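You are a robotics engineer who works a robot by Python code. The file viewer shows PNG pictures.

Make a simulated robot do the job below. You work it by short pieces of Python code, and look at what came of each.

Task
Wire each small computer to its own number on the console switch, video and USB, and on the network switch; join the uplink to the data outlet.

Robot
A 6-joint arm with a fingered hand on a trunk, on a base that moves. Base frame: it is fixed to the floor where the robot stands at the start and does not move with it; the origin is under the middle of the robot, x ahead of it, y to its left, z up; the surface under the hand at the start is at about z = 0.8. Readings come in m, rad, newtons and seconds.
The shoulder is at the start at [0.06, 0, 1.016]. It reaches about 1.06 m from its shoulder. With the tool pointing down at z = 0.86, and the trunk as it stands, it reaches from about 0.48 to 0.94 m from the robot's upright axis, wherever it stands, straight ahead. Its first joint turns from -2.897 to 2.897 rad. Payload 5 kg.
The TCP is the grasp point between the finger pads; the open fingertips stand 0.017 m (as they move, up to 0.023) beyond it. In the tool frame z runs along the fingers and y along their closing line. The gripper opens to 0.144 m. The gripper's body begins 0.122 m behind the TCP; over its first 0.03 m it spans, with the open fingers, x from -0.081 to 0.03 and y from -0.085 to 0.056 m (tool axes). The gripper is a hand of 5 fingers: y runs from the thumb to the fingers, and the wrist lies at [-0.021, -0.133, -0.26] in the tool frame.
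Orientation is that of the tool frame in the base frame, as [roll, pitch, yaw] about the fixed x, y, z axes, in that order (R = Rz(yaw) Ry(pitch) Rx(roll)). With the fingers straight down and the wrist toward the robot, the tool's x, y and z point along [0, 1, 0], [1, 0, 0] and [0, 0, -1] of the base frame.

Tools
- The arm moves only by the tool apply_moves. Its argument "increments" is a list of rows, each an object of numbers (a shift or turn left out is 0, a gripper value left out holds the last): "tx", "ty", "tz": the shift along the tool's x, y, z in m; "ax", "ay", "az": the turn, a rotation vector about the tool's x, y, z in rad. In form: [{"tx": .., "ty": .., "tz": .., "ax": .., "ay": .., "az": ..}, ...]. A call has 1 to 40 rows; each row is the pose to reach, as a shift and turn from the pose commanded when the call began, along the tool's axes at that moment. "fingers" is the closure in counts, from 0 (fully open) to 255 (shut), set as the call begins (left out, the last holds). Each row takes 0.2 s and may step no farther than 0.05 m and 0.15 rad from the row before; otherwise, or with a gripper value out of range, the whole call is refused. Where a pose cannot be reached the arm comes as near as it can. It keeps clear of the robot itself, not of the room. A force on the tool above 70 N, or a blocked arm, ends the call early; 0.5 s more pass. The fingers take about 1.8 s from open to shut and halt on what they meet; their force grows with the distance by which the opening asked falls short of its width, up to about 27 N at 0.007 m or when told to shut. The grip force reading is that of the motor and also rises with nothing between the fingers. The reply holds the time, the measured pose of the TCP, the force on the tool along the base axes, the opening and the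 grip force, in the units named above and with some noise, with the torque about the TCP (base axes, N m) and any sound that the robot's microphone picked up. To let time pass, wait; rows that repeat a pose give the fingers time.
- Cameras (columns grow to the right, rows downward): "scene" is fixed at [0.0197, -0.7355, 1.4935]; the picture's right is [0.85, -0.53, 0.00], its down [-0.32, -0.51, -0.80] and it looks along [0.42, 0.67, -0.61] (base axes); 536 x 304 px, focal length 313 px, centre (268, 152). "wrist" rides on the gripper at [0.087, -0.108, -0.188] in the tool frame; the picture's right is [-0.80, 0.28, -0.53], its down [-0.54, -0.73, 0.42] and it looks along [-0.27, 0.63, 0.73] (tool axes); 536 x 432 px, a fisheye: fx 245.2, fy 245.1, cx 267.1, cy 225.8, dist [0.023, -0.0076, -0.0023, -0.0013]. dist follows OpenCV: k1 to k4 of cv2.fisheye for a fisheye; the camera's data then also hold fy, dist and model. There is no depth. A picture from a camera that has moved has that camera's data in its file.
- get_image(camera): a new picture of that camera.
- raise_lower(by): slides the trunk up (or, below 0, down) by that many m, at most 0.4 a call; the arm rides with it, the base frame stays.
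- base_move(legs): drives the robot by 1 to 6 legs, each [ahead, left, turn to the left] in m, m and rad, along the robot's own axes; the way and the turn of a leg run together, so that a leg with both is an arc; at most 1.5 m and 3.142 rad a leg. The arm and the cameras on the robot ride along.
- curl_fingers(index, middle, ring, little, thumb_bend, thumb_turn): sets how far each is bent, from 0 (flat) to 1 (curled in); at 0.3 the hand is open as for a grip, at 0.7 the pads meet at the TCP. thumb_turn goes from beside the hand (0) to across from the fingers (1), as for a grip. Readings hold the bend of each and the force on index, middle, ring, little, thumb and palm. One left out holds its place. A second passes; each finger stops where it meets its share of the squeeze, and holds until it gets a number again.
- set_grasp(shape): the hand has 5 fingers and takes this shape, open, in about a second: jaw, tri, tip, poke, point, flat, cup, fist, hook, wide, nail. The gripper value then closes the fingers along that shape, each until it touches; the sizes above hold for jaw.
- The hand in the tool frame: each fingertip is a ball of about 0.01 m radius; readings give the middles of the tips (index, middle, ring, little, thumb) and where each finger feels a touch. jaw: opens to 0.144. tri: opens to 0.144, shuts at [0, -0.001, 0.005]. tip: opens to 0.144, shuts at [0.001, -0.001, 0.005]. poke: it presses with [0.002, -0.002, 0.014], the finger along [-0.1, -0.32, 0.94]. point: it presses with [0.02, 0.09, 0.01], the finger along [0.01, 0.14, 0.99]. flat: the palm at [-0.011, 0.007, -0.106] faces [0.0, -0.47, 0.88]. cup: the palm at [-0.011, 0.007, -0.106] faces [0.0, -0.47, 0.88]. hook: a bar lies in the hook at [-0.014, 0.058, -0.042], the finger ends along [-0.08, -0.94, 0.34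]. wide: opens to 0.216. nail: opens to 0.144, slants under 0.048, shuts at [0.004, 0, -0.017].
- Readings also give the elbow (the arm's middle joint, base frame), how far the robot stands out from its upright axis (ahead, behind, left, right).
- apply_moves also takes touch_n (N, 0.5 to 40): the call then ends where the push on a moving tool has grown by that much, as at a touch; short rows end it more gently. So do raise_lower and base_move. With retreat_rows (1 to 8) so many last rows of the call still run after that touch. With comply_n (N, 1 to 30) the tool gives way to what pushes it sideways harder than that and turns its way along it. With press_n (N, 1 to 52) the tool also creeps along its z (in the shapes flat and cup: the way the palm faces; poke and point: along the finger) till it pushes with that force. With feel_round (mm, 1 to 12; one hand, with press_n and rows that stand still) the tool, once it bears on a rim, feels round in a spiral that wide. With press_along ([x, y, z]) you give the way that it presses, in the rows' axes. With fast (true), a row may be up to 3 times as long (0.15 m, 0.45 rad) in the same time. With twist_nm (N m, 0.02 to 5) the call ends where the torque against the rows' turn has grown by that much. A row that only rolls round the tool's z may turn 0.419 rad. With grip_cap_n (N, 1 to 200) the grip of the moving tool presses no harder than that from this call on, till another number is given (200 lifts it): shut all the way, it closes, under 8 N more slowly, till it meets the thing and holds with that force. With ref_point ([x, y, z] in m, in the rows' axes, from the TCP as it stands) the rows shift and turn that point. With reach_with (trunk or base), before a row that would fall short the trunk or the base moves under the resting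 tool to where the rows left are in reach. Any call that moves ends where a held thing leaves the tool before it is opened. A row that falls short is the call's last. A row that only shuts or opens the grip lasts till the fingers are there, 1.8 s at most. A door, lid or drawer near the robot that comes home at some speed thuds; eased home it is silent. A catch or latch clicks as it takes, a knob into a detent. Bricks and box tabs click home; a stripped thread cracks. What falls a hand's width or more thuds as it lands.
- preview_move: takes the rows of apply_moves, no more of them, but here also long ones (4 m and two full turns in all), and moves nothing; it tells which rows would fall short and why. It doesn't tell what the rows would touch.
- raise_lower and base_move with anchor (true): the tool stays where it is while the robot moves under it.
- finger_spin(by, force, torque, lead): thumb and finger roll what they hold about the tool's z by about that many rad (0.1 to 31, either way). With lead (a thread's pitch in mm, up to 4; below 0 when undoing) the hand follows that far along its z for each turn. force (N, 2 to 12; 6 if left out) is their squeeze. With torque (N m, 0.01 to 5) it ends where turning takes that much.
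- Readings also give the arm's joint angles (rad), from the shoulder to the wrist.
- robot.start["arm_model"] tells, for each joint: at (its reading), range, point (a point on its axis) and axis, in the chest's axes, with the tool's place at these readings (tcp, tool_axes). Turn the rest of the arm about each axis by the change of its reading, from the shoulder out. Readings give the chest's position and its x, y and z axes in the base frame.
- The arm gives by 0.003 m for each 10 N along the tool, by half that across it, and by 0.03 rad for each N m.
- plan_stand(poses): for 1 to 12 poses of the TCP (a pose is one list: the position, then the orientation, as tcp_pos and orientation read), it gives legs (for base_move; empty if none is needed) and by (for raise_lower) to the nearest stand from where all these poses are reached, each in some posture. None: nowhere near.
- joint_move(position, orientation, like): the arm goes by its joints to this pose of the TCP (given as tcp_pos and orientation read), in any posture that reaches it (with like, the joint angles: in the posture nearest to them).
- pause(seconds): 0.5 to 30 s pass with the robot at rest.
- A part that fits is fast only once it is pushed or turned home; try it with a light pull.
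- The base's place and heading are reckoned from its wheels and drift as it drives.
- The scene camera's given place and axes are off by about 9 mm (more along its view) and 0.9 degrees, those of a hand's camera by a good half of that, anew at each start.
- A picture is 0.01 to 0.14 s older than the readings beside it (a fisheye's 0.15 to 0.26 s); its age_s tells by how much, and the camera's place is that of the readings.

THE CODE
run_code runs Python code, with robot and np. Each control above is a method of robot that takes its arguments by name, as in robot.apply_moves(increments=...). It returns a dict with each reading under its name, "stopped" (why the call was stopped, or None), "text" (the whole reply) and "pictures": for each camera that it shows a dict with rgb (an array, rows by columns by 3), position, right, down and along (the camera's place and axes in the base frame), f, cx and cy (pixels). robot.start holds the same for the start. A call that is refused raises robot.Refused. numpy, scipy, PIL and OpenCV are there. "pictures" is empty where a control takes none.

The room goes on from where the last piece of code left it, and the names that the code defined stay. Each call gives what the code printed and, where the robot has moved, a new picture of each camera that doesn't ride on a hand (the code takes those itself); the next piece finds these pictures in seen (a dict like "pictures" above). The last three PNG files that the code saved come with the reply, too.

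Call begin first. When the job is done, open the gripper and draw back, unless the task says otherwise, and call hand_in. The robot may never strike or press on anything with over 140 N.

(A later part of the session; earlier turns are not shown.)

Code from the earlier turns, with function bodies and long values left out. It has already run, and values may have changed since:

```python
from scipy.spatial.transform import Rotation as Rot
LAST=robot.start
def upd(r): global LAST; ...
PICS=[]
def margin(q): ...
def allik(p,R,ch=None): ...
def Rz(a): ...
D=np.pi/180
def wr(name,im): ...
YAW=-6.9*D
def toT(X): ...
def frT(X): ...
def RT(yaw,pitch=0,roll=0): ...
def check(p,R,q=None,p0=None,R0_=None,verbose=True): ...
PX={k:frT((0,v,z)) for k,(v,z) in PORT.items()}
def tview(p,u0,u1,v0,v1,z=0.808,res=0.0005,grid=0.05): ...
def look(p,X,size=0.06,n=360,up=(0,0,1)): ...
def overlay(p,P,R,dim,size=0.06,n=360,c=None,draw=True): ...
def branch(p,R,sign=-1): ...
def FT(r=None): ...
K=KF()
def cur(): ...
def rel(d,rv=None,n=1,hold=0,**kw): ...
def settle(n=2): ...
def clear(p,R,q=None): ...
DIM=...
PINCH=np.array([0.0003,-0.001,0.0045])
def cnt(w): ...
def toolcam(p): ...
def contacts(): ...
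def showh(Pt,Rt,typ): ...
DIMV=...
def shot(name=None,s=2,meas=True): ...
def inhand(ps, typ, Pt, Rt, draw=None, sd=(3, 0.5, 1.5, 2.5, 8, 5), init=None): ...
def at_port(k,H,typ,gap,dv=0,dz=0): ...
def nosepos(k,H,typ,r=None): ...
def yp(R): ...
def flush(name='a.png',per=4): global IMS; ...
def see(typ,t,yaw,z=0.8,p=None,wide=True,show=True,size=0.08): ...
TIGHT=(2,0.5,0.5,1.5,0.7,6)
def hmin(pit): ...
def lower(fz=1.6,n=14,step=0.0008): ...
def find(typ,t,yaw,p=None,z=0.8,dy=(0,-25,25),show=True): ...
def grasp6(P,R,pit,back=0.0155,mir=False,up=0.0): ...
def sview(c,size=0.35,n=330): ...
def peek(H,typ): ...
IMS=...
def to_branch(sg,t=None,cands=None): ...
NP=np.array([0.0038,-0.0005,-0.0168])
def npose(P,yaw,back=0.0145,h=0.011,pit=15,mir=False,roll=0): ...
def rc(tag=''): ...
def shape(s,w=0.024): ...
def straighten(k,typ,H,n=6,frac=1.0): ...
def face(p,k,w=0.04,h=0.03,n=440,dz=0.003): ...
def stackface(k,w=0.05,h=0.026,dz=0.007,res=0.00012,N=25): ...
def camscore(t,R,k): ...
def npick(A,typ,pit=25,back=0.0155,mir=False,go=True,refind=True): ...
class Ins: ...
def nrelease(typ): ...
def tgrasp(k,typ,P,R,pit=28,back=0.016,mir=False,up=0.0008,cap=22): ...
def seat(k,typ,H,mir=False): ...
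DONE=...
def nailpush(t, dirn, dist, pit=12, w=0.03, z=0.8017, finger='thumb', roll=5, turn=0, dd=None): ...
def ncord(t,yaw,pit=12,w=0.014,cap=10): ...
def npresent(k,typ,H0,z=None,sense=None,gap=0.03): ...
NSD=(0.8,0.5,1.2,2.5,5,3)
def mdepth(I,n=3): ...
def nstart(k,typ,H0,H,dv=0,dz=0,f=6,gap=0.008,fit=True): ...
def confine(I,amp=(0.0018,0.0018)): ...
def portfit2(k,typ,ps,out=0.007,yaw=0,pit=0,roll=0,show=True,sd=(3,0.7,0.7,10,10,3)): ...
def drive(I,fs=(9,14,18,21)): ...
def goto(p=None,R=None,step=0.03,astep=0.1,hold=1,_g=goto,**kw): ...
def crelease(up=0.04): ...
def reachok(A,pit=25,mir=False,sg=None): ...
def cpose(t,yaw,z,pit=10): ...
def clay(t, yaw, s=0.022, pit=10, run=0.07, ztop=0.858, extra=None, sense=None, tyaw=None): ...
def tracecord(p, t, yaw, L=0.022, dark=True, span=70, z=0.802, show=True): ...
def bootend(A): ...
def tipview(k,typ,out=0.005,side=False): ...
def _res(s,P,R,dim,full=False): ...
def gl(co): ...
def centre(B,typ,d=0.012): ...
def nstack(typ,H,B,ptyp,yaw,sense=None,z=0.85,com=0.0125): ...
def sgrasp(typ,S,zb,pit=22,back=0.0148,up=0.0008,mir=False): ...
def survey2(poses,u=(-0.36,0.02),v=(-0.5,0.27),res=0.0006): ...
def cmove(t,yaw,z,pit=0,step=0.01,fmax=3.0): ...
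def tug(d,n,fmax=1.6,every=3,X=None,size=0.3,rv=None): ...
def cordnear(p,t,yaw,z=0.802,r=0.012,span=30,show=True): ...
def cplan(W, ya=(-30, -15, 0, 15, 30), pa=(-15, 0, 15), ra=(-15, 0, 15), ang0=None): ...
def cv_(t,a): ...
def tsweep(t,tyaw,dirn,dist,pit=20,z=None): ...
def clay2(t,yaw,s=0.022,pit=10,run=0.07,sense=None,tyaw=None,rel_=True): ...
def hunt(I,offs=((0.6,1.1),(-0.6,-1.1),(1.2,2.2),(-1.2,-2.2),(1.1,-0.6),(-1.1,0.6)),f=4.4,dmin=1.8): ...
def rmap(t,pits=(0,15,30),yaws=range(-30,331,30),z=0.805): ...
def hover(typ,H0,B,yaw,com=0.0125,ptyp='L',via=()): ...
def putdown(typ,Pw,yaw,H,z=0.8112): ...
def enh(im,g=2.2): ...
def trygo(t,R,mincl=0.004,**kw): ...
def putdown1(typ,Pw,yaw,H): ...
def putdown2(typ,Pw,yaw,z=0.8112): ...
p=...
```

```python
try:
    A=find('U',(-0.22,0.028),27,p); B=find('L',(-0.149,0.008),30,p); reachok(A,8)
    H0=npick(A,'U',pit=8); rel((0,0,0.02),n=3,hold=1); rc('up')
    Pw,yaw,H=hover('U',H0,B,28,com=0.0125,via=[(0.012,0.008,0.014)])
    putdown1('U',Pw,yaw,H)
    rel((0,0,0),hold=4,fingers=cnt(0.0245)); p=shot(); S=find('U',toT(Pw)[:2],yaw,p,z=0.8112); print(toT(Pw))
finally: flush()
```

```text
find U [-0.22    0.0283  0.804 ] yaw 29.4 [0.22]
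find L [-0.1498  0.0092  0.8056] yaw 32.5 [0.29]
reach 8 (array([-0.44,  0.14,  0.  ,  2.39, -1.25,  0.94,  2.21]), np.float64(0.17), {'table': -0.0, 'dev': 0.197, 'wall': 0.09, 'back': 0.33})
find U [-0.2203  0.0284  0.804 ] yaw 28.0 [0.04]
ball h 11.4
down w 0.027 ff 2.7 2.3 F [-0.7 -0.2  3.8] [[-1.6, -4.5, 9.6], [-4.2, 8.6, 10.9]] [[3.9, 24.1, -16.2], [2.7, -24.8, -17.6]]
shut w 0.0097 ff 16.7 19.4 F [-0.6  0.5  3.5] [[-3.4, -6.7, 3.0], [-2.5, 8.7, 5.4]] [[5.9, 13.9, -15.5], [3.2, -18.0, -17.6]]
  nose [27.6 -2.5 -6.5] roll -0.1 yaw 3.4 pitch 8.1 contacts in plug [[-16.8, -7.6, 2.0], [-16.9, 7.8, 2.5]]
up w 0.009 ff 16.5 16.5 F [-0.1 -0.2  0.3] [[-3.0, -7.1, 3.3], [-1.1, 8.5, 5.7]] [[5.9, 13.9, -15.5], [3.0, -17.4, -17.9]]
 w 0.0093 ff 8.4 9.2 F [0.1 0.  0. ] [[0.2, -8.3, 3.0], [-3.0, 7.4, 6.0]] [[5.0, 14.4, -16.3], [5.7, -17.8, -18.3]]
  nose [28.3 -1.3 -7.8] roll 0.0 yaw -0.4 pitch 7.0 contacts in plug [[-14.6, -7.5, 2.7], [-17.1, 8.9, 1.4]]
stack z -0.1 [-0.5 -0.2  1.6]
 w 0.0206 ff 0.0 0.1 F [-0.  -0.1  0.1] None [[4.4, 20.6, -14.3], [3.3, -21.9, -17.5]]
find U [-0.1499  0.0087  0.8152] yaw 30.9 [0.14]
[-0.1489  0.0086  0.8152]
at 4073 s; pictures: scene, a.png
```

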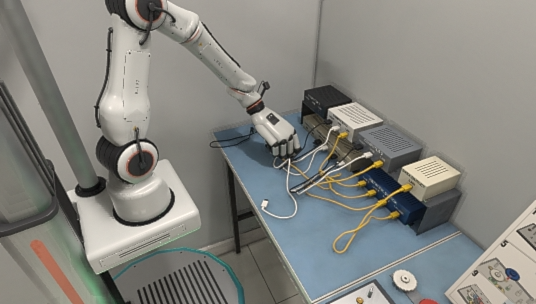

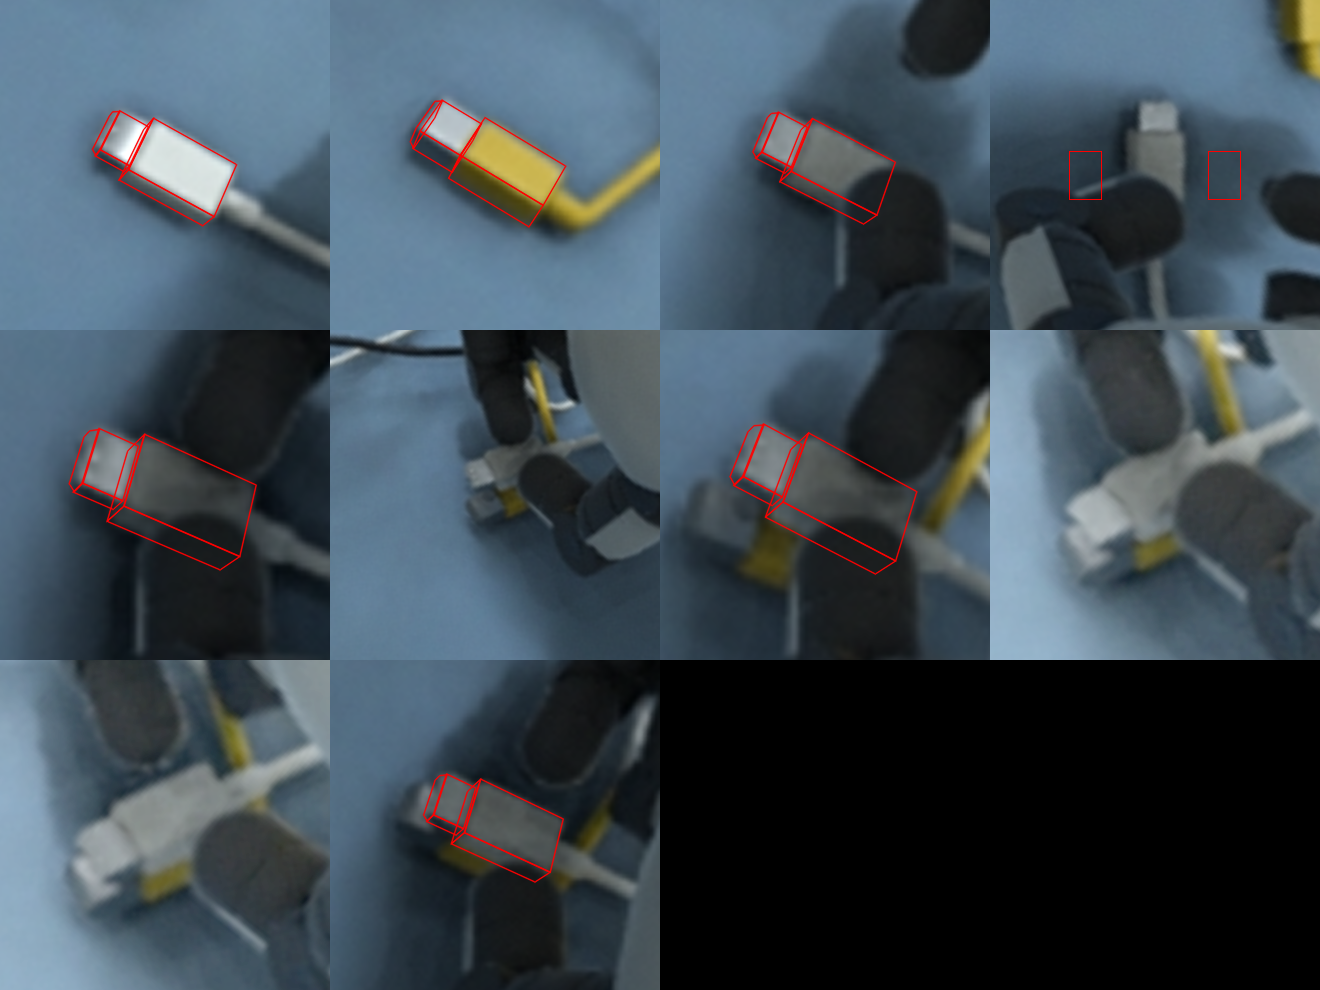

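```python
def grasp7(P,y,pit,dy=0,roll=0,back=0.0148,up=0.001):
    Rt=RT(y+dy,pit,roll); return P+Rz(YAW+y*D)@[-back,0,up]-Rt@PINCH,Rt
def sgrasp2(typ,S,zb,pit=22,dy=0,roll=0,back=0.0148,up=0.001,side=0.0):
    P,y=S; g,Rp=grasp7(P,y,pit,dy,roll,back,up); q,m,j,e,cl=check(g+[0,0,0.014],Rp); assert m>0.03 and j<0.4 and min(cl['dev'],cl['wall'])>0.003
    fo=cnt(DIM[typ][1]+0.009+0.02*abs(np.sin(dy*D))); goto(g+[0,0,0.014],Rp,step=0.008,astep=0.06,fingers=fo); settle(1)
    P,y=see(typ,toT(P)[:2],y,z=zb,wide=False); up=max(up,0.8+hmin(pit)+0.0006+0.018*abs(np.sin(roll*D))-P[2]); print('up %.1f'%(up*1e3))
    g,Rp=grasp7(P+Rz(YAW+y*D)@[0,side,0],y,pit,dy,roll,back,up); goto(g+[0,0,0.012],Rp,step=0.008); settle(2); goto(g,Rp,step=0.003,touch_n=4); goto(g,Rp)
    R=Rz(YAW+y*D); H=(K.R.T@(P-K.p),K.R.T@R); rel((0,0,0),hold=3,fingers=255,grip_cap_n=6); rel((0,0,0),hold=4,fingers=255,grip_cap_n=8); rc('tgrasp'); showh(*H,typ)
    if contacts() is None: raise RuntimeError('no grip')
    rel((0,0,0.012),n=3); rel((0,0,0),hold=4,fingers=255,grip_cap_n=21); rc('firm')
    if contacts() is None: raise RuntimeError('lost')
    shot(); H2=inhand([PICS[-1]],typ,*H,IMS,sd=NSD); showh(*H2,typ); return H,H2
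print(NSD,TIGHT)
try:
    rel((0,0,0),hold=2,fingers=cnt(0.026)); rel((0,0,0.06),n=7,hold=1); shape('tip',DIM['U'][1]+0.011); S=find('U',toT(S[0])[:2],S[1],shot(),z=0.8112)
    if np.linalg.norm(S[0]-Pw)<0.004: H0,H=sgrasp2('U',S,0.8112,pit=25,dy=8,up=0.0013)
finally: flush()
```

```text
(0.8, 0.5, 1.2, 2.5, 5, 3) (2, 0.5, 0.5, 1.5, 0.7, 6)
find U [-0.1508  0.0124  0.8152] yaw 37.8 [0.06]
at 4080 s; pictures: scene, a.png
```

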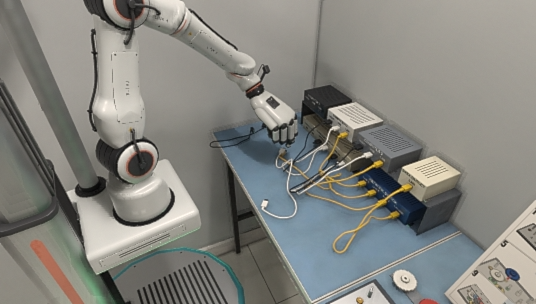

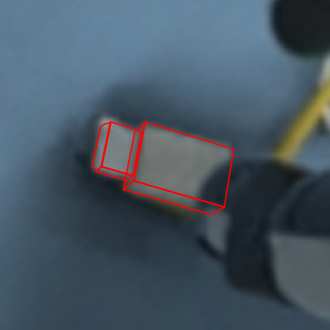

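```python
try:
    H0,H=sgrasp2('U',S,0.8112,pit=22,dy=7,up=0.0013)
    g,Rp=at_port('KU1',H,'U',-0.009); q=branch(g,Rp,1); print(np.round(q,2),margin(q),clear(g,Rp,q))
finally: flush()
```

```text
q [-0.17  0.01  0.    2.48 -1.65  0.47  2.49] margin 0.09 jump 0.14 err 0.0000 {'table': 0.021, 'dev': 0.124, 'wall': 0.115, 'back': 0.257}
see U [-0.1515  0.0129  0.8152] yaw 41.0 [0.13]
up 1.3
tgrasp w 0.0126 ff 6.8 6.7 F [-0.2 -0.3  0.1] [[0.9, -6.9, -0.1], [-1.1, 9.0, -0.7]] [[0.9, 13.6, 5.8], [0.1, -18.5, 4.1]]
  nose [21.7  1.9 14.7] roll 0.0 yaw -7.0 pitch 22.0 contacts in plug [[-12.1, -7.5, 0.9], [-17.5, 8.2, 1.9]]
firm w 0.0119 ff 19.5 19.6 F [ 0.   0.  -0.1] [[0.2, -6.8, -0.3], [1.3, 7.7, 0.4]] [[0.7, 14.2, 5.1], [-1.7, -16.9, 3.6]]
  nose [21.   0.2 16.1] roll 0.8 yaw -2.6 pitch 26.9 contacts in plug [[-14.1, -7.9, 1.0], [-15.9, 8.0, 1.1]]
[-0.37  0.58  0.    1.72 -1.3   1.21  2.46] 0.5438877671622251 {'table': np.float64(0.011), 'dev': np.float64(0.005), 'wall': np.float64(0.017), 'back': np.float64(0.132)}
at 4094 s; pictures: scene, a.png
```

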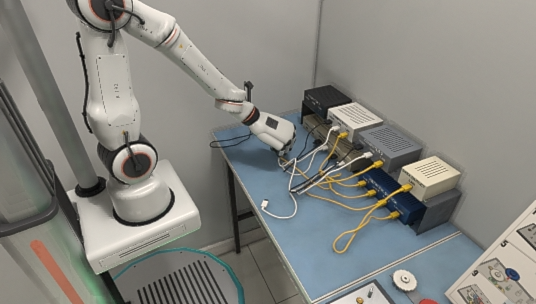

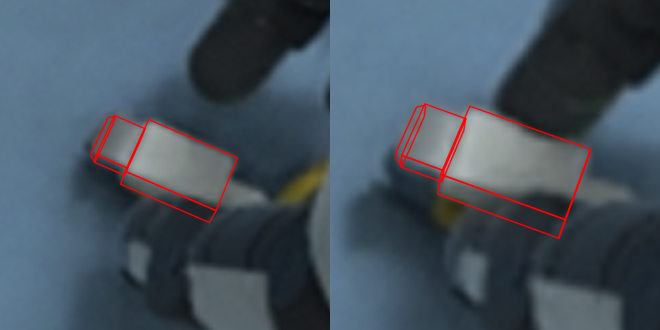

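```python
try:
    rel((0,0.01,0.015),n=3)
    g,Rp=at_port('KU1',H,'U',0.06,0,0.02); check(g,Rp); goto(g,Rp,step=0.012,astep=0.07)
    g,Rp=at_port('KU1',H,'U',0.03,0,0.002); goto(g,Rp,step=0.01); settle(1); rc(); shot(); H=inhand([PICS[-1]],'U',*H0,IMS,sd=NSD); showh(*H,'U')
    g,Rp=at_port('KU1',H,'U',0.018,0,0.0); goto(g,Rp,step=0.01); settle(1); shot(); H2=inhand([PICS[-1]],'U',*H0,IMS,sd=NSD); showh(*H2,'U')
    shot(); H3=inhand([PICS[-2],PICS[-1]],'U',*H2,IMS,sd=NSD); showh(*H3,'U')
    g,Rp=at_port('KU1',H3,'U',-0.009); q=branch(g,Rp,1); print(np.round(q,2),margin(q),clear(g,Rp,q))
finally: flush()
```

```text
q [-0.44  0.41  0.    1.93 -1.3   1.23  2.52] margin 0.11 jump 0.06 err 0.0000 {'table': 0.031, 'dev': 0.074, 'wall': 0.018, 'back': 0.201}
 w 0.012 ff 19.0 18.7 F [-0.4 -0.2  0. ] [[0.3, -6.8, -0.2], [-0.4, 8.4, -0.4]] [[0.7, 14.2, 5.1], [-0.2, -17.2, 4.0]]
  nose [22.2  0.6 15.6] roll 0.6 yaw -2.9 pitch 25.5 contacts in plug [[-13.8, -7.4, 0.4], [-16.6, 7.9, 0.2]]
  nose [22.2  0.6 15.7] roll 0.9 yaw -2.7 pitch 25.2 contacts in plug [[-14.1, -7.9, 0.6], [-16.8, 7.9, 0.2]]
  nose [22.8 -0.  14.8] roll 1.4 yaw -1.5 pitch 23.5 contacts in plug [[-14.8, -7.9, 0.7], [-16.5, 8.3, 1.1]]
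[-0.37  0.6   0.    1.67 -1.26  1.28  2.35] 0.648573058598684 {'table': np.float64(0.011), 'dev': np.float64(0.006), 'wall': np.float64(0.009), 'back': np.float64(0.119)}
at 4106 s; pictures: scene, a.png
```

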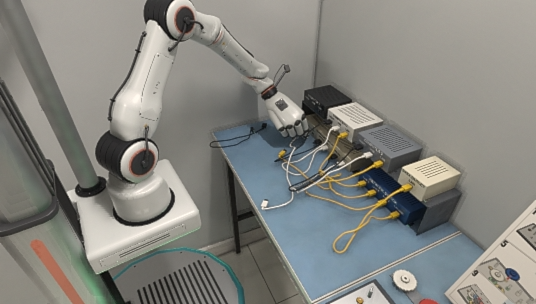

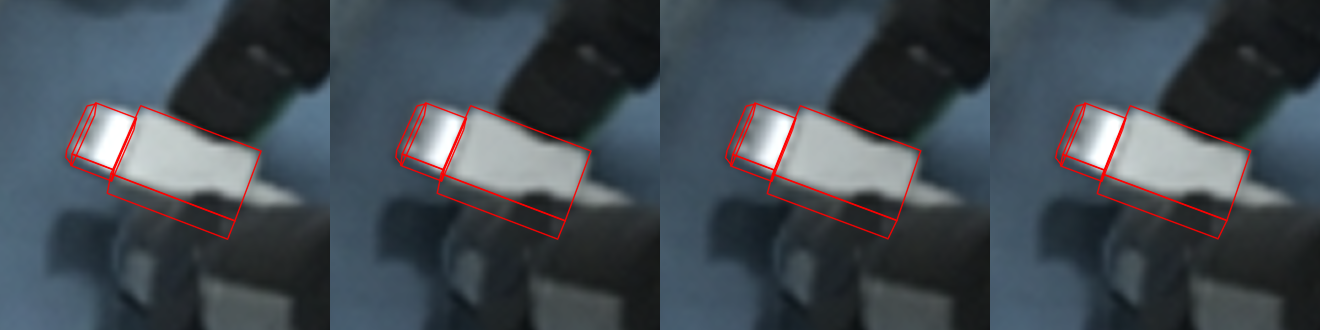

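```python
def hmean(Hs): return (np.mean([h[0] for h in Hs],0),Rot.from_matrix([h[1] for h in Hs]).mean().as_matrix())
try:
    H=hmean([H2,H3,H3]); I=nstart('KU1','U',H0,H,gap=0.005,fit=False); print('depth',I.depth())
    if I.depth()>1.5: c=confine(I,amp=(0.0016,0.0016)); print(c); I.press(9,step=0.0012); peek(I.H,'U'); print(np.round(nosepos('KU1',I.H,'U'),1))
finally: flush()
```

```text
x [-0.5  0.   0. ] a [0. 0. 0.] F [-0.2 -0.1 -0.2] d -0.6 ff 19.4 19.3
 x [0.7 0.  0. ] a [0. 0. 0.] F [-0.1 -0.1  0. ] d 0.7 ff 19.4 19.4
 x [1.9 0.  0. ] a [0. 0. 0.] F [-2.5 -0.5 -0.1] d 0.8 ff 19.7 19.1
 x [3.1 0.  0. ] a [0. 0. 0.] F [-3.6 -1.5 -0.8] d 1.5 ff 20.0 18.7
 x [ 4.2 -0.4 -0.2] a [0. 0. 0.] F [-4.7 -0.9 -0.1] d 2.1 ff 19.9 19.1
 x [ 4.8 -0.7 -0.2] a [0. 0. 0.] F [-5.5 -1.3 -0.2] d 2.3 ff 19.9 19.1
nose [ 4.  -1.9 -0.3]
 w 0.0121 ff 19.4 19.1 F [-4.7 -0.8 -0. ] [[0.0, -7.5, -0.5], [-0.3, 7.6, 1.6]] [[0.7, 14.2, 5.1], [-0.9, -17.2, 2.6]]
depth 2.2984705427075505
probe x [ 4.8  0.9 -0.2] a [0. 0. 0.] F [-5.9 -2.  -0.4] d 2.1 ff 20.1 18.7
probe x [ 4.8 -2.3 -0.2] a [0. 0. 0.] F [-5.1  1.1 -0.5] d 2.5 ff 19.1 20.6
probe x [ 4.8 -1.2  1.4] a [0. 0. 0.] F [-4.9 -0.5 -0.8] d 2.6 ff 19.8 19.6
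probe x [ 4.8 -1.2 -1.8] a [0. 0. 0.] F [-5.  -0.5  1.1] d 2.5 ff 20.2 19.9
[np.float64(3.1156853349526568), np.float64(1.8900000000000001)]
 x [ 6.  -1.2 -0.1] a [0. 0. 0.] F [-5.1 -0.2 -0.4] d 3.7 ff 19.8 19.9
 x [ 7.2 -1.2 -0.1] a [0. 0. 0.] F [-6.6  0.2  0.3] d 4.2 ff 18.3 19.1
 x [ 8.2 -1.2 -0.1] a [0. 0. 0.] F [-8.9  0.   0.6] d 4.2 ff 18.4 19.0
[ 5.6 -1.2 -1.7]
at 4121 s; pictures: scene, a.png
```

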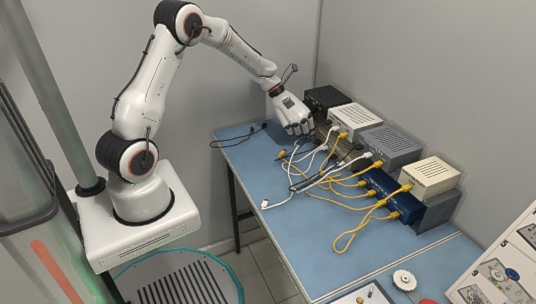

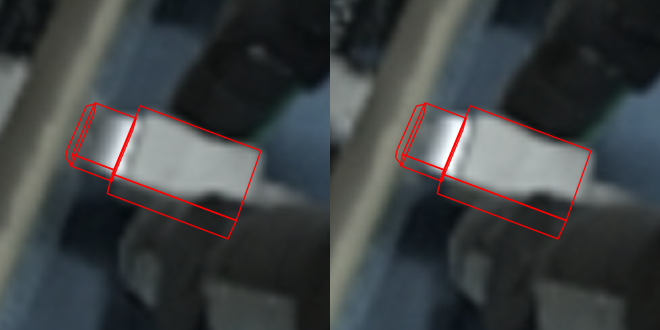

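```python
try:
    if drive(I,fs=(13,16,19)):
        seat('KU1','U',I.H); DONE.append('KU1')
        trygo((-0.12,0.02,0.9),RT(10,15)); trygo((-0.22,-0.06,0.95),RT(10,3)); settle(1); p=shot('c.png')
        wr('b.png',enh(tview(PICS[-1],-0.38,0.03,-0.32,0.22,res=0.0006,z=0.803)))
finally: flush()
```

```text
drive [ 7.1 -1.7 -1.9] x [11.7 -1.2 -0.1] a [0. 0. 0.] F [-12.9  -0.3   1.1] d 5.9 ff 19.4 20.0
HEARD ['heard: snap']
drive [ 9.6 -1.2 -0.2] x [13.5 -1.4  0.4] a [0. 0. 0.] F [-10.3  -0.7   0.5] d 8.9 ff 18.6 19.1
home [10.  -1.1  0.1] [-13.2  -0.3   0.3] []
pull [ 8.3  0.7 -1.3] [ 2.6 -0.  -0.2]
portfit KU1 gap 0.3 [-0.1  0. ] ypr [-0.5  0.3  1.3] [np.float64(0.184)]
at 4141 s; pictures: scene, c.png, b.png, a.png
```

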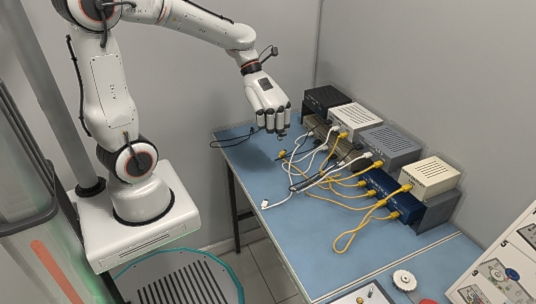

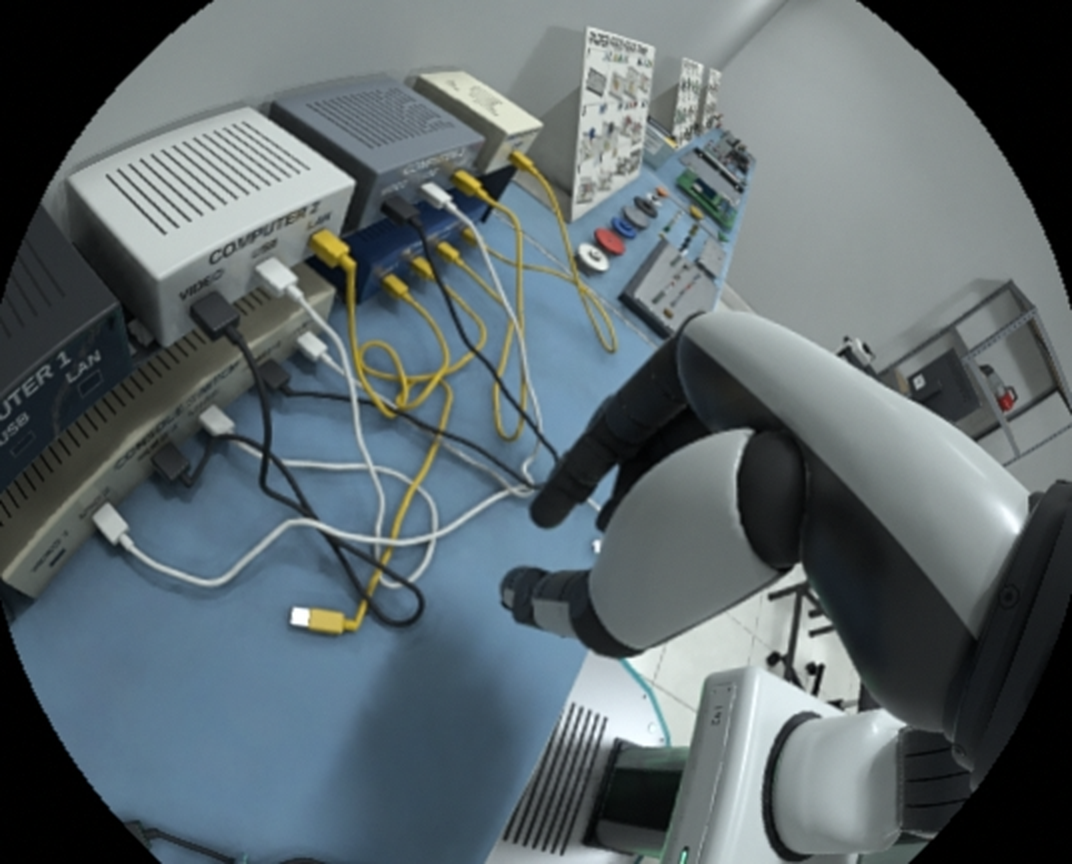

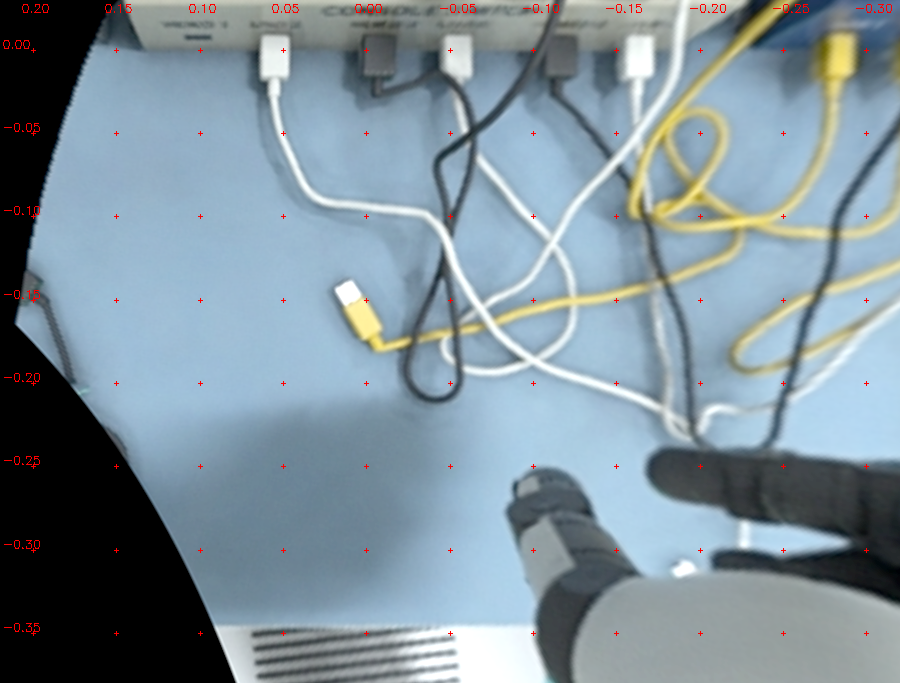

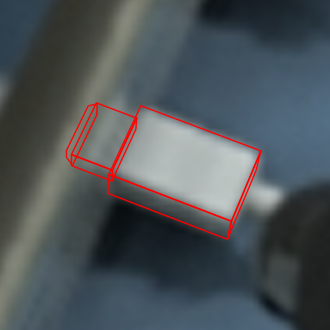

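```python
def ft(): 
    f=np.array(LAST['fingertips'])*1e3; return np.round(f[0],1).tolist(),np.round(f[4],1).tolist()
try:
    rel((0,0,0),hold=4,fingers=cnt(0.019)); print(LAST['bend'],ft(),LAST['shape'])
    for th,ix in ((0.55,0.66),(0.5,0.70),(0.45,0.74),(0.42,0.78),(0.40,0.82)):
        upd(robot.curl_fingers(index=ix,thumb_bend=th)); f=np.array(LAST['fingertips']); d=(f[0]-f[4])*1e3
        print(th,ix,LAST['bend'],ft(),'gap %.1f tilt %.1f'%(np.linalg.norm(d)-20,np.degrees(np.arctan2(-d[2],d[1]))),LAST['finger forces'],LAST['shape'])
        IMS.append(look(shot(),K.p+K.R@[0,-0.015,-0.01],0.13,330))
    print(np.round(np.array(LAST['fingertips'])*1e3))
finally: flush()
```

```text
[0.63, 0.93, 0.95, 0.96, 0.64, 1.0] ([1.2, 20.2, 6.1], [-0.1, -21.9, 4.2]) tip
0.55 0.66 [0.66, 0.93, 0.95, 0.96, 0.59, 1.0] ([7.8, 15.7, 6.4], [-2.1, -38.1, 4.4]) gap 34.7 tilt -2.1 [0.1, 0.0, 0.0, 0.1, 0.0, 0.0] fingers
0.5 0.7 [0.7, 0.93, 0.95, 0.96, 0.56, 1.0] ([8.2, 10.2, 5.4], [-2.7, -47.2, 3.2]) gap 38.5 tilt -2.2 [0.1, 0.0, 0.0, 0.0, 0.0, 0.0] fingers
0.45 0.74 [0.72, 0.93, 0.95, 0.96, 0.49, 1.0] ([8.1, 3.6, 0.8], [-5.5, -56.6, 3.6]) gap 41.8 tilt 2.7 [0.1, 0.0, 0.1, 0.0, 0.1, 0.0] fingers
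0.42 0.78 [0.77, 0.93, 0.95, 0.96, 0.46, 1.0] ([6.9, -10.6, -10.2], [-6.1, -61.5, 4.1]) gap 34.4 tilt 15.7 [0.0, 0.0, 0.0, 0.0, 0.0, 0.0] fingers
0.4 0.82 [0.82, 0.93, 0.95, 0.96, 0.35, 1.0] ([6.9, -19.7, -26.1], [-7.0, -67.6, 3.0]) gap 37.7 tilt 31.3 [0.0, 0.1, 0.1, 0.0, 0.0, 0.0] fingers
[[  6. -19. -27.]
 [-12.  -5. -67.]
 [-35. -10. -79.]
 [-50. -12. -88.]
 [ -7. -68.   4.]]
at 4151 s; pictures: scene, a.png
```

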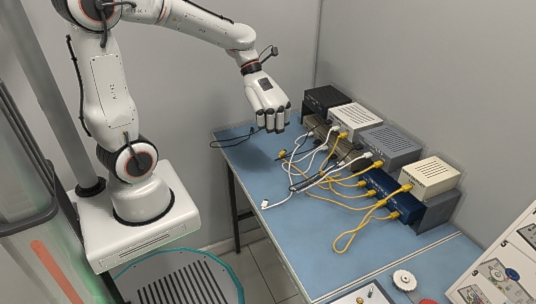

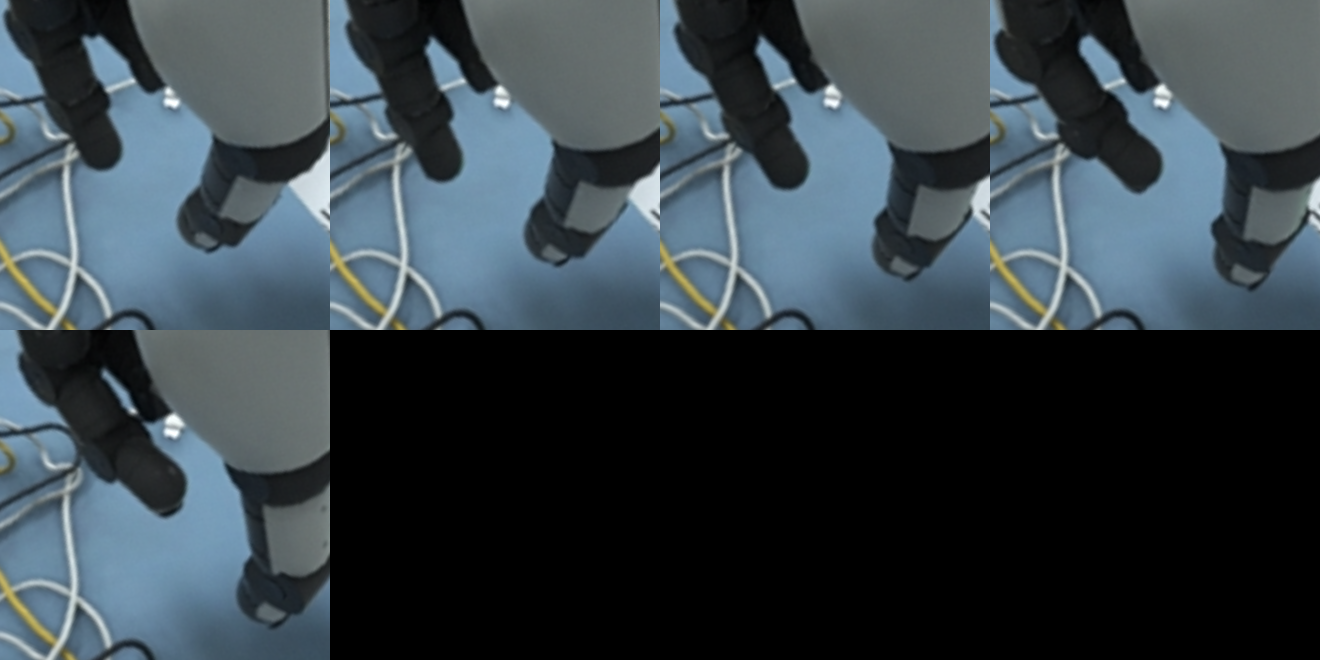

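```python
try:
    upd(robot.set_grasp(shape='tip')); rel((0,0,0),hold=6,fingers=cnt(0.0187)); print(LAST['shape'],ft())
    for k in ('KV1','C1V'):
        for pit in (15,25,35,40,45):
            g,Rp=grasp6(PX[k],Rz(YAW),pit,back=0.0148,mir=True,up=0.001)
            print(k,pit,[(np.round(q,2).tolist(),round(float(margin(q)),2),{a:float(b) for a,b in clear(g,Rp,q).items()}) for q in allik(g,Rp) if q[3]>0])
    for yw in (0,15,30,45):
        for pit in (20,40):
            g,Rp=grasp6(frT((-0.149,0.008,0.816)),Rz(YAW+yw*D),pit,back=0.0148,mir=True,up=0.002)
            print('ped',yw,pit,[(np.round(q,2).tolist(),round(float(margin(q)),2),float(clear(g,Rp,q)['table'])) for q in allik(g,Rp) if q[3]>0])
    p=shot()
    for pit in (20,40):
        g,Rp=grasp6(np.zeros(3),np.eye(3),pit,back=0.0148,mir=True,up=0.001); Hm=(Rp.T@(-g),Rp.T); IMS.append(overlay(toolcam(p),*Hm,DIMV['V'],size=0.07,n=330))
finally: flush()
```

```text
tip ([1.6, 18.0, 6.6], [0.2, -20.3, 3.9])
KV1 15 [([0.04, 0.59, 0.0, 1.59, -1.99, -1.0, 1.27], 0.87, {'table': 0.011, 'dev': -0.037, 'wall': 0.098, 'back': 0.094}), ([0.04, 0.59, 0.0, 1.59, 0.61, 1.0, -2.41], 0.6, {'table': 0.011, 'dev': -0.037, 'wall': 0.098, 'back': 0.094})]
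KV1 25 [([0.03, 0.51, 0.0, 1.77, -1.84, -0.81, 0.91], 0.8, {'table': 0.011, 'dev': -0.022, 'wall': 0.098, 'back': 0.111}), ([0.03, 0.51, 0.0, 1.77, 0.88, 0.81, -2.65], 0.35, {'table': 0.011, 'dev': -0.022, 'wall': 0.098, 'back': 0.111})]
KV1 35 [([0.03, 0.45, 0.0, 1.93, -1.54, -0.69, 0.46], 0.64, {'table': 0.011, 'dev': -0.003, 'wall': 0.098, 'back': 0.13}), ([0.03, 0.45, 0.0, 1.93, 1.24, 0.69, -3.04], -0.04, {'table': 0.011, 'dev': -0.003, 'wall': 0.098, 'back': 0.13})]
KV1 40 [([0.02, 0.43, 0.0, 1.99, -1.35, -0.67, 0.2], 0.57, {'table': 0.011, 'dev': 0.005, 'wall': 0.098, 'back': 0.138}), ([0.02, 0.43, 0.0, 1.99, 1.45, 0.67, 3.0], 0.0, {'table': 0.011, 'dev': 0.005, 'wall': 0.098, 'back': 0.138})]
KV1 45 [([0.02, 0.42, 0.0, 2.06, -1.13, -0.69, -0.05], 0.51, {'table': 0.011, 'dev': 0.005, 'wall': 0.098, 'back': 0.138}), ([0.02, 0.42, 0.0, 2.06, 1.66, 0.69, 2.74], 0.26, {'table': 0.011, 'dev': 0.005, 'wall': 0.098, 'back': 0.138})]
C1V 15 [([0.02, 0.47, 0.0, 1.49, -2.07, -1.17, 1.55], 0.8, {'table': 0.123, 'dev': 0.005, 'wall': 0.083, 'back': 0.094}), ([0.02, 0.47, 0.0, 1.49, 0.44, 1.17, -2.23], 0.77, {'table': 0.123, 'dev': 0.005, 'wall': 0.083, 'back': 0.094})]
C1V 25 [([0.01, 0.36, 0.0, 1.68, -2.01, -0.94, 1.26], 0.85, {'table': 0.123, 'dev': 0.005, 'wall': 0.083, 'back': 0.111}), ([0.01, 0.36, 0.0, 1.68, 0.63, 0.94, -2.39], 0.62, {'table': 0.123, 'dev': 0.005, 'wall': 0.083, 'back': 0.111})]
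C1V 35 [([-0.0, 0.28, 0.0, 1.85, -1.85, -0.75, 0.89], 0.72, {'table': 0.123, 'dev': 0.005, 'wall': 0.083, 'back': 0.13}), ([-0.0, 0.28, 0.0, 1.85, 0.9, 0.76, -2.64], 0.36, {'table': 0.123, 'dev': 0.005, 'wall': 0.083, 'back': 0.13})]
C1V 40 [([-0.01, 0.24, 0.0, 1.93, -1.71, -0.68, 0.67], 0.64, {'table': 0.123, 'dev': 0.005, 'wall': 0.083, 'back': 0.138}), ([-0.01, 0.24, 0.0, 1.93, 1.08, 0.68, -2.82], 0.18, {'table': 0.123, 'dev': 0.005, 'wall': 0.083, 'back': 0.138})]
C1V 45 [([-0.01, 0.22, 0.0, 2.0, -1.53, -0.64, 0.42], 0.57, {'table': 0.123, 'dev': 0.005, 'wall': 0.083, 'back': 0.138}), ([-0.01, 0.22, 0.0, 2.0, 1.29, 0.64, -3.05], -0.05, {'table': 0.123, 'dev': 0.005, 'wall': 0.083, 'back': 0.138})]
ped 0 20 [([0.23, 0.21, 0.0, 2.2, -1.83, -0.93, 0.79], 0.37, 0.009), ([0.23, 0.21, 0.0, 2.2, 0.82, 0.93, -2.84], 0.16, 0.009)]
ped 0 40 [([0.25, 0.12, 0.0, 2.46, 1.41, 0.84, 2.71], 0.11, 0.009), ([0.25, 0.12, 0.0, 2.46, -1.29, -0.84, 0.01], 0.11, 0.009)]
ped 15 20 [([0.26, 0.3, 0.0, 2.07, -1.91, -1.15, 0.76], 0.49, 0.009), ([0.26, 0.3, 0.0, 2.07, 0.6, 1.15, -3.01], -0.01, 0.009)]
ped 15 40 [([0.34, 0.22, 0.0, 2.32, 1.03, 1.08, 2.67], 0.24, 0.009), ([0.34, 0.22, 0.0, 2.32, -1.53, -1.08, 0.1], 0.24, 0.009)]
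ped 30 20 [([0.26, 0.39, 0.0, 1.94, -1.98, -1.36, 0.73], 0.63, 0.009), ([0.26, 0.39, 0.0, 1.94, 0.39, 1.37, 3.1], -0.09, 0.009)]
ped 30 40 [([0.38, 0.33, 0.0, 2.15, 0.72, 1.3, 2.58], 0.41, 0.009), ([0.38, 0.33, 0.0, 2.15, -1.69, -1.3, 0.16], 0.41, 0.009)]
ped 45 20 [([0.24, 0.48, 0.0, 1.79, -2.03, -1.56, 0.69], 0.77, 0.009), ([0.24, 0.48, 0.0, 1.79, 0.19, 1.57, 2.91], 0.09, 0.009)]
ped 45 40 [([0.38, 0.45, 0.0, 1.97, -1.8, -1.52, 0.21], 0.59, 0.009), ([0.38, 0.45, 0.0, 1.97, 0.45, 1.52, 2.46], 0.54, 0.009)]
at 4156 s; pictures: scene, a.png
```

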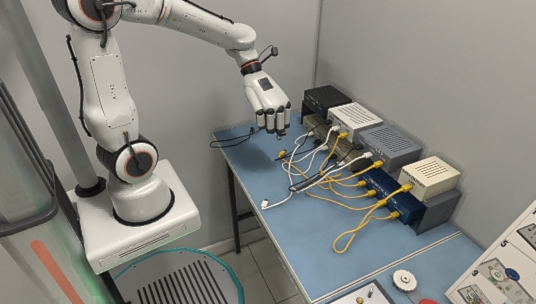

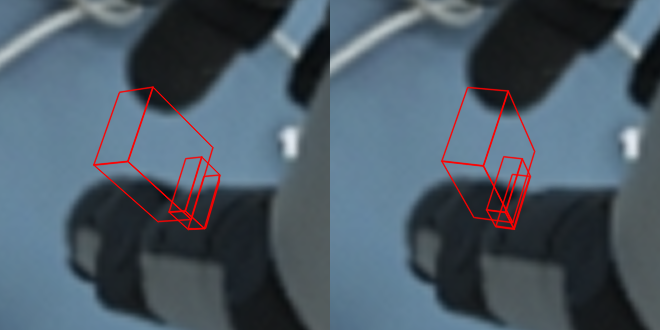

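```python
q=np.array(LAST['joint angles']); p0,R0_=cur()
for t,yw,pit in (((-0.17,0.0,0.95),50,10),((-0.17,0.0,0.95),70,12),((-0.17,0.0,0.95),80,10),((-0.17,0.0,0.95),100,5),((-0.17,0.0,0.95),140,-5),((-0.2,0.05,0.93),200,-10)):
    print(yw,pit,end=' '); qs=[np.round(x,2).tolist() for x in allik(frT(t),RT(yw,pit)) if x[3]>0]; print(qs)
```

```text
50 10 [[-0.21, -0.18, 0.0, 2.26, -0.97, 0.83, 1.38], [-0.21, -0.18, 0.0, 2.26, 2.6, -0.83, -1.33]]
70 12 [[-0.05, -0.23, 0.0, 2.32, -0.51, 0.49, 0.77], [-0.05, -0.23, 0.0, 2.32, 2.88, -0.49, -2.12]]
80 10 [[0.01, -0.22, 0.0, 2.3, -0.22, 0.46, 0.32], [0.01, -0.22, 0.0, 2.3, -3.13, -0.46, -2.59]]
100 5 [[0.08, -0.18, 0.0, 2.25, 0.21, 0.53, -0.5], [0.08, -0.18, 0.0, 2.25, -2.66, -0.53, 2.91]]
140 -5 [[0.18, -0.08, 0.0, 2.14, 0.49, 0.85, -1.64], [0.18, -0.08, 0.0, 2.14, -2.2, -0.85, 1.95]]
200 -10 [[0.13, 0.16, 0.0, 1.93, -2.01, -1.48, 1.29], [0.13, 0.16, 0.0, 1.93, 0.28, 1.48, -2.71]]
at 4156 s; pictures: none, as the robot has not moved
```

```python
try:
    to_branch(-1); print(np.round(LAST['joint angles'],2),np.round(toT(K.p),3),yp(K.R))
finally: flush()
```

```text
[0.545, -0.061, 0.0, 1.981, -2.0, -1.178, 2.635] None
[ 0.55 -0.06  0.    1.98 -2.   -1.18  2.64] [-0.159 -0.101  1.04 ] (np.float64(100.03310830477078), np.float64(25.095625390306775))
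at 4163 s; pictures: scene
```

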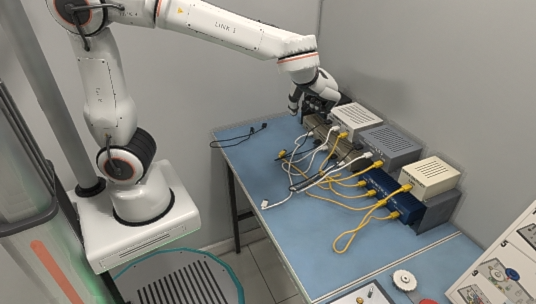

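```python
try:
    trygo((-0.2,-0.02,1.0),RT(160,0)); trygo((-0.19,0.10,0.90),RT(200,-12)); shape('nail',0.014); settle(1); p=shot('c.png'); print(np.round(LAST['joint angles'],2))
    wr('b.png',enh(tview(PICS[-1],-0.42,0.0,-0.04,0.28,res=0.0005,z=0.803)))
finally: flush()
```

```text
[ 0.03  0.21  0.    1.96 -2.   -1.31  1.22]
at 4175 s; pictures: scene, c.png, b.png
```

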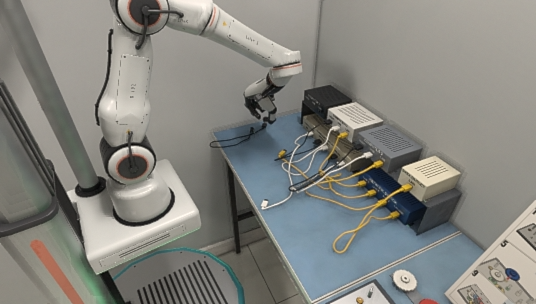

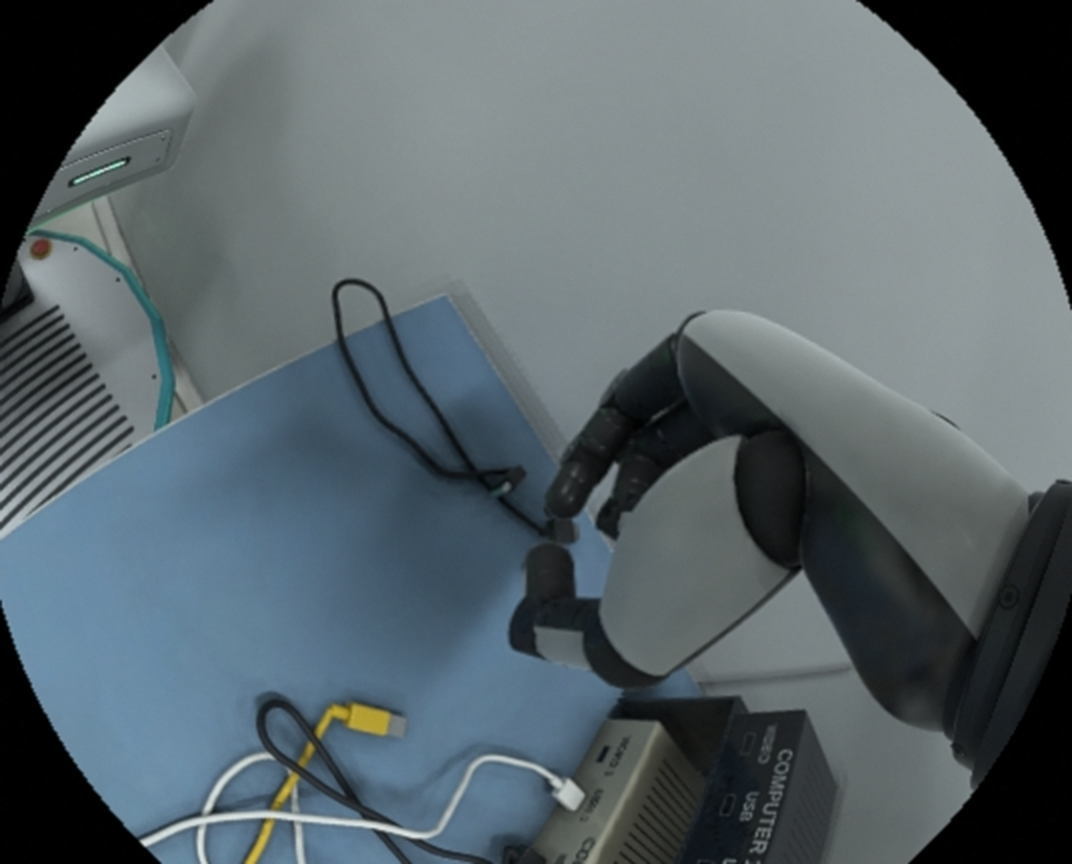

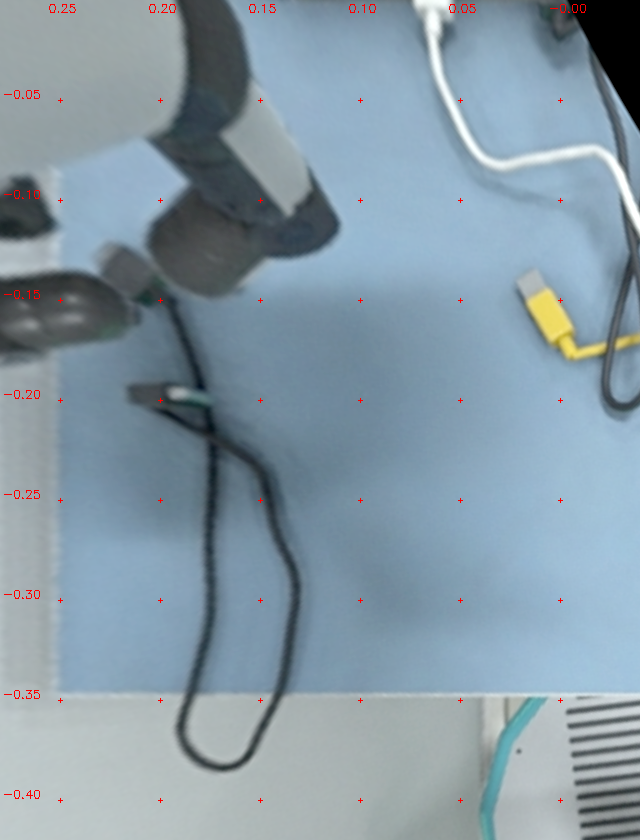

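```python
def ncord2(q,yw,pit,w=0.014,z=0.86):
    g,Rp=npose(frT((q[0],q[1],0.8)),yw,back=-0.003,pit=pit); qq=branch(g,Rp,np.sign(LAST['joint angles'][5])); cl=clear(g,Rp,qq); print(np.round(qq,2),round(margin(qq),2),cl); assert margin(qq)>0.04 and min(cl['wall'],cl['dev'])>0.002
    assert trygo(toT(g+[0,0,0.035]),Rp,fingers=cnt(w),grip_cap_n=5); settle(1)
    goto(g+[0,0,0.006],Rp,step=0.005,touch_n=3); lower(fz=2.2); print('ball h %.1f'%(((K.p+K.R@NP)[2]+FT()[2]/2200-0.8)*1e3),np.round(FT(),1)); IMS.append(enh(look(shot(),frT((q[0],q[1],0.803)),0.1,330)))
    for c in (5,10): rel((0,0,0),hold=3,fingers=255,grip_cap_n=c,meas=False)
    rel((0,0,0.004),hold=1)
try:
    q,y=cordnear(p,(-0.252,0.143),195,r=0.006,span=12)
    ncord2(q,y,-8)
    for t,yw,z in (((-0.252,0.12),200,0.82),((-0.255,0.09),212,0.818),((-0.258,0.06),222,0.812)):
        cmove(t,yw,z,pit=-8); sview((-0.22,0.13,0.81),0.25)
finally: flush()
```

```text
cord at [-0.2525  0.1455] heading 191 score 55
[-0.1   0.26  0.    2.19 -1.91 -0.94  1.06] 0.37 {'table': np.float64(-0.019), 'dev': np.float64(0.189), 'wall': np.float64(0.056), 'back': np.float64(0.312)}
ball h 11.9 [0.8 0.6 3.3]
cmove [-0.252  0.12   0.82 ] [ 0.2 -0.5 -0. ]
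cmove [-0.255  0.09   0.818] [-0.   0.3 -0. ]
cmove [-0.258  0.06   0.812] [ 0.  -0.3 -0.2]
at 4195 s; pictures: scene, a.png
```

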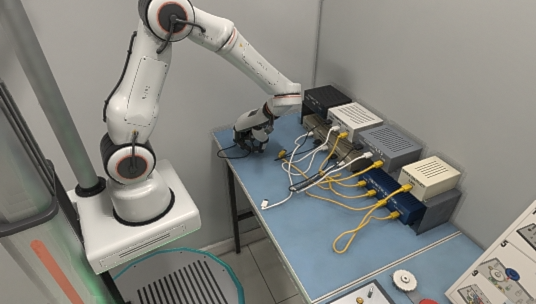

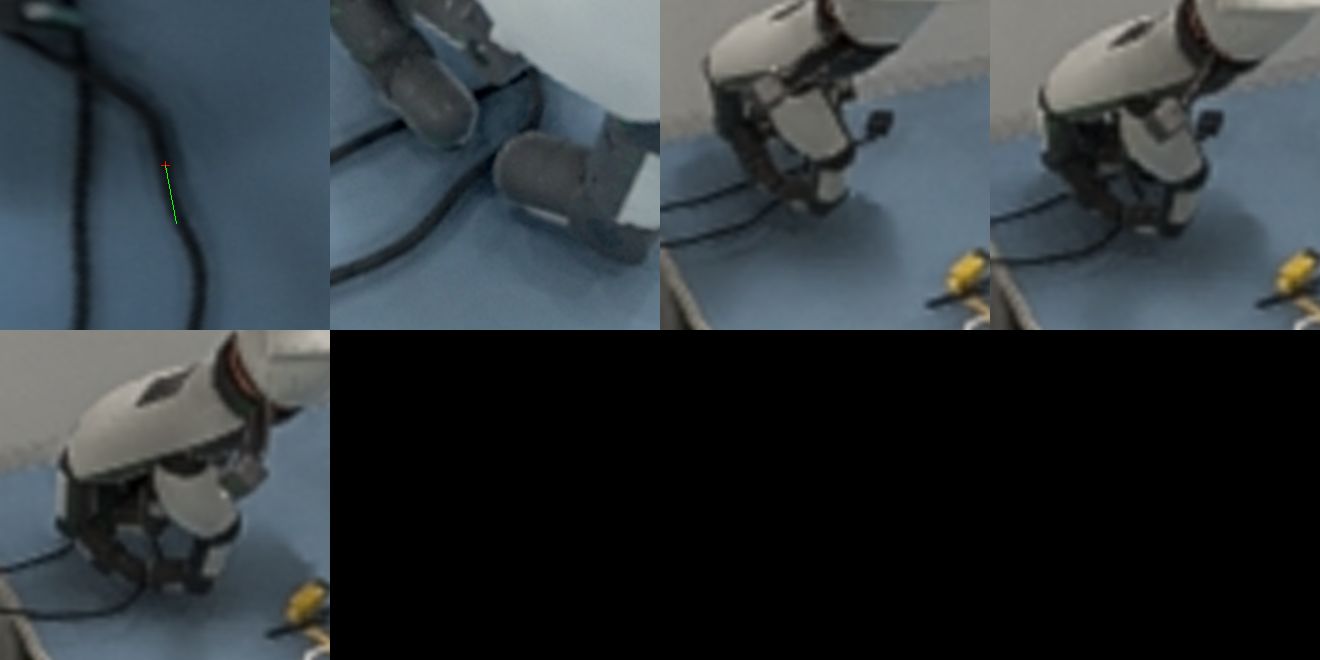

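```python
try:
    cmove((-0.258,0.055),215,0.806,pit=-5); crelease(0.06); trygo((-0.16,0.07,0.89),RT(195,-5)); settle(1); p=shot()
    wr('b.png',enh(tview(PICS[-1],-0.42,-0.06,-0.04,0.28,res=0.0005,z=0.803))); sview((-0.24,0.13,0.81),0.3)
finally: flush()
```

```text
cmove [-0.258  0.055  0.806] [-0.1  0.1 -0.2]
at 4204 s; pictures: scene, b.png, a.png
```

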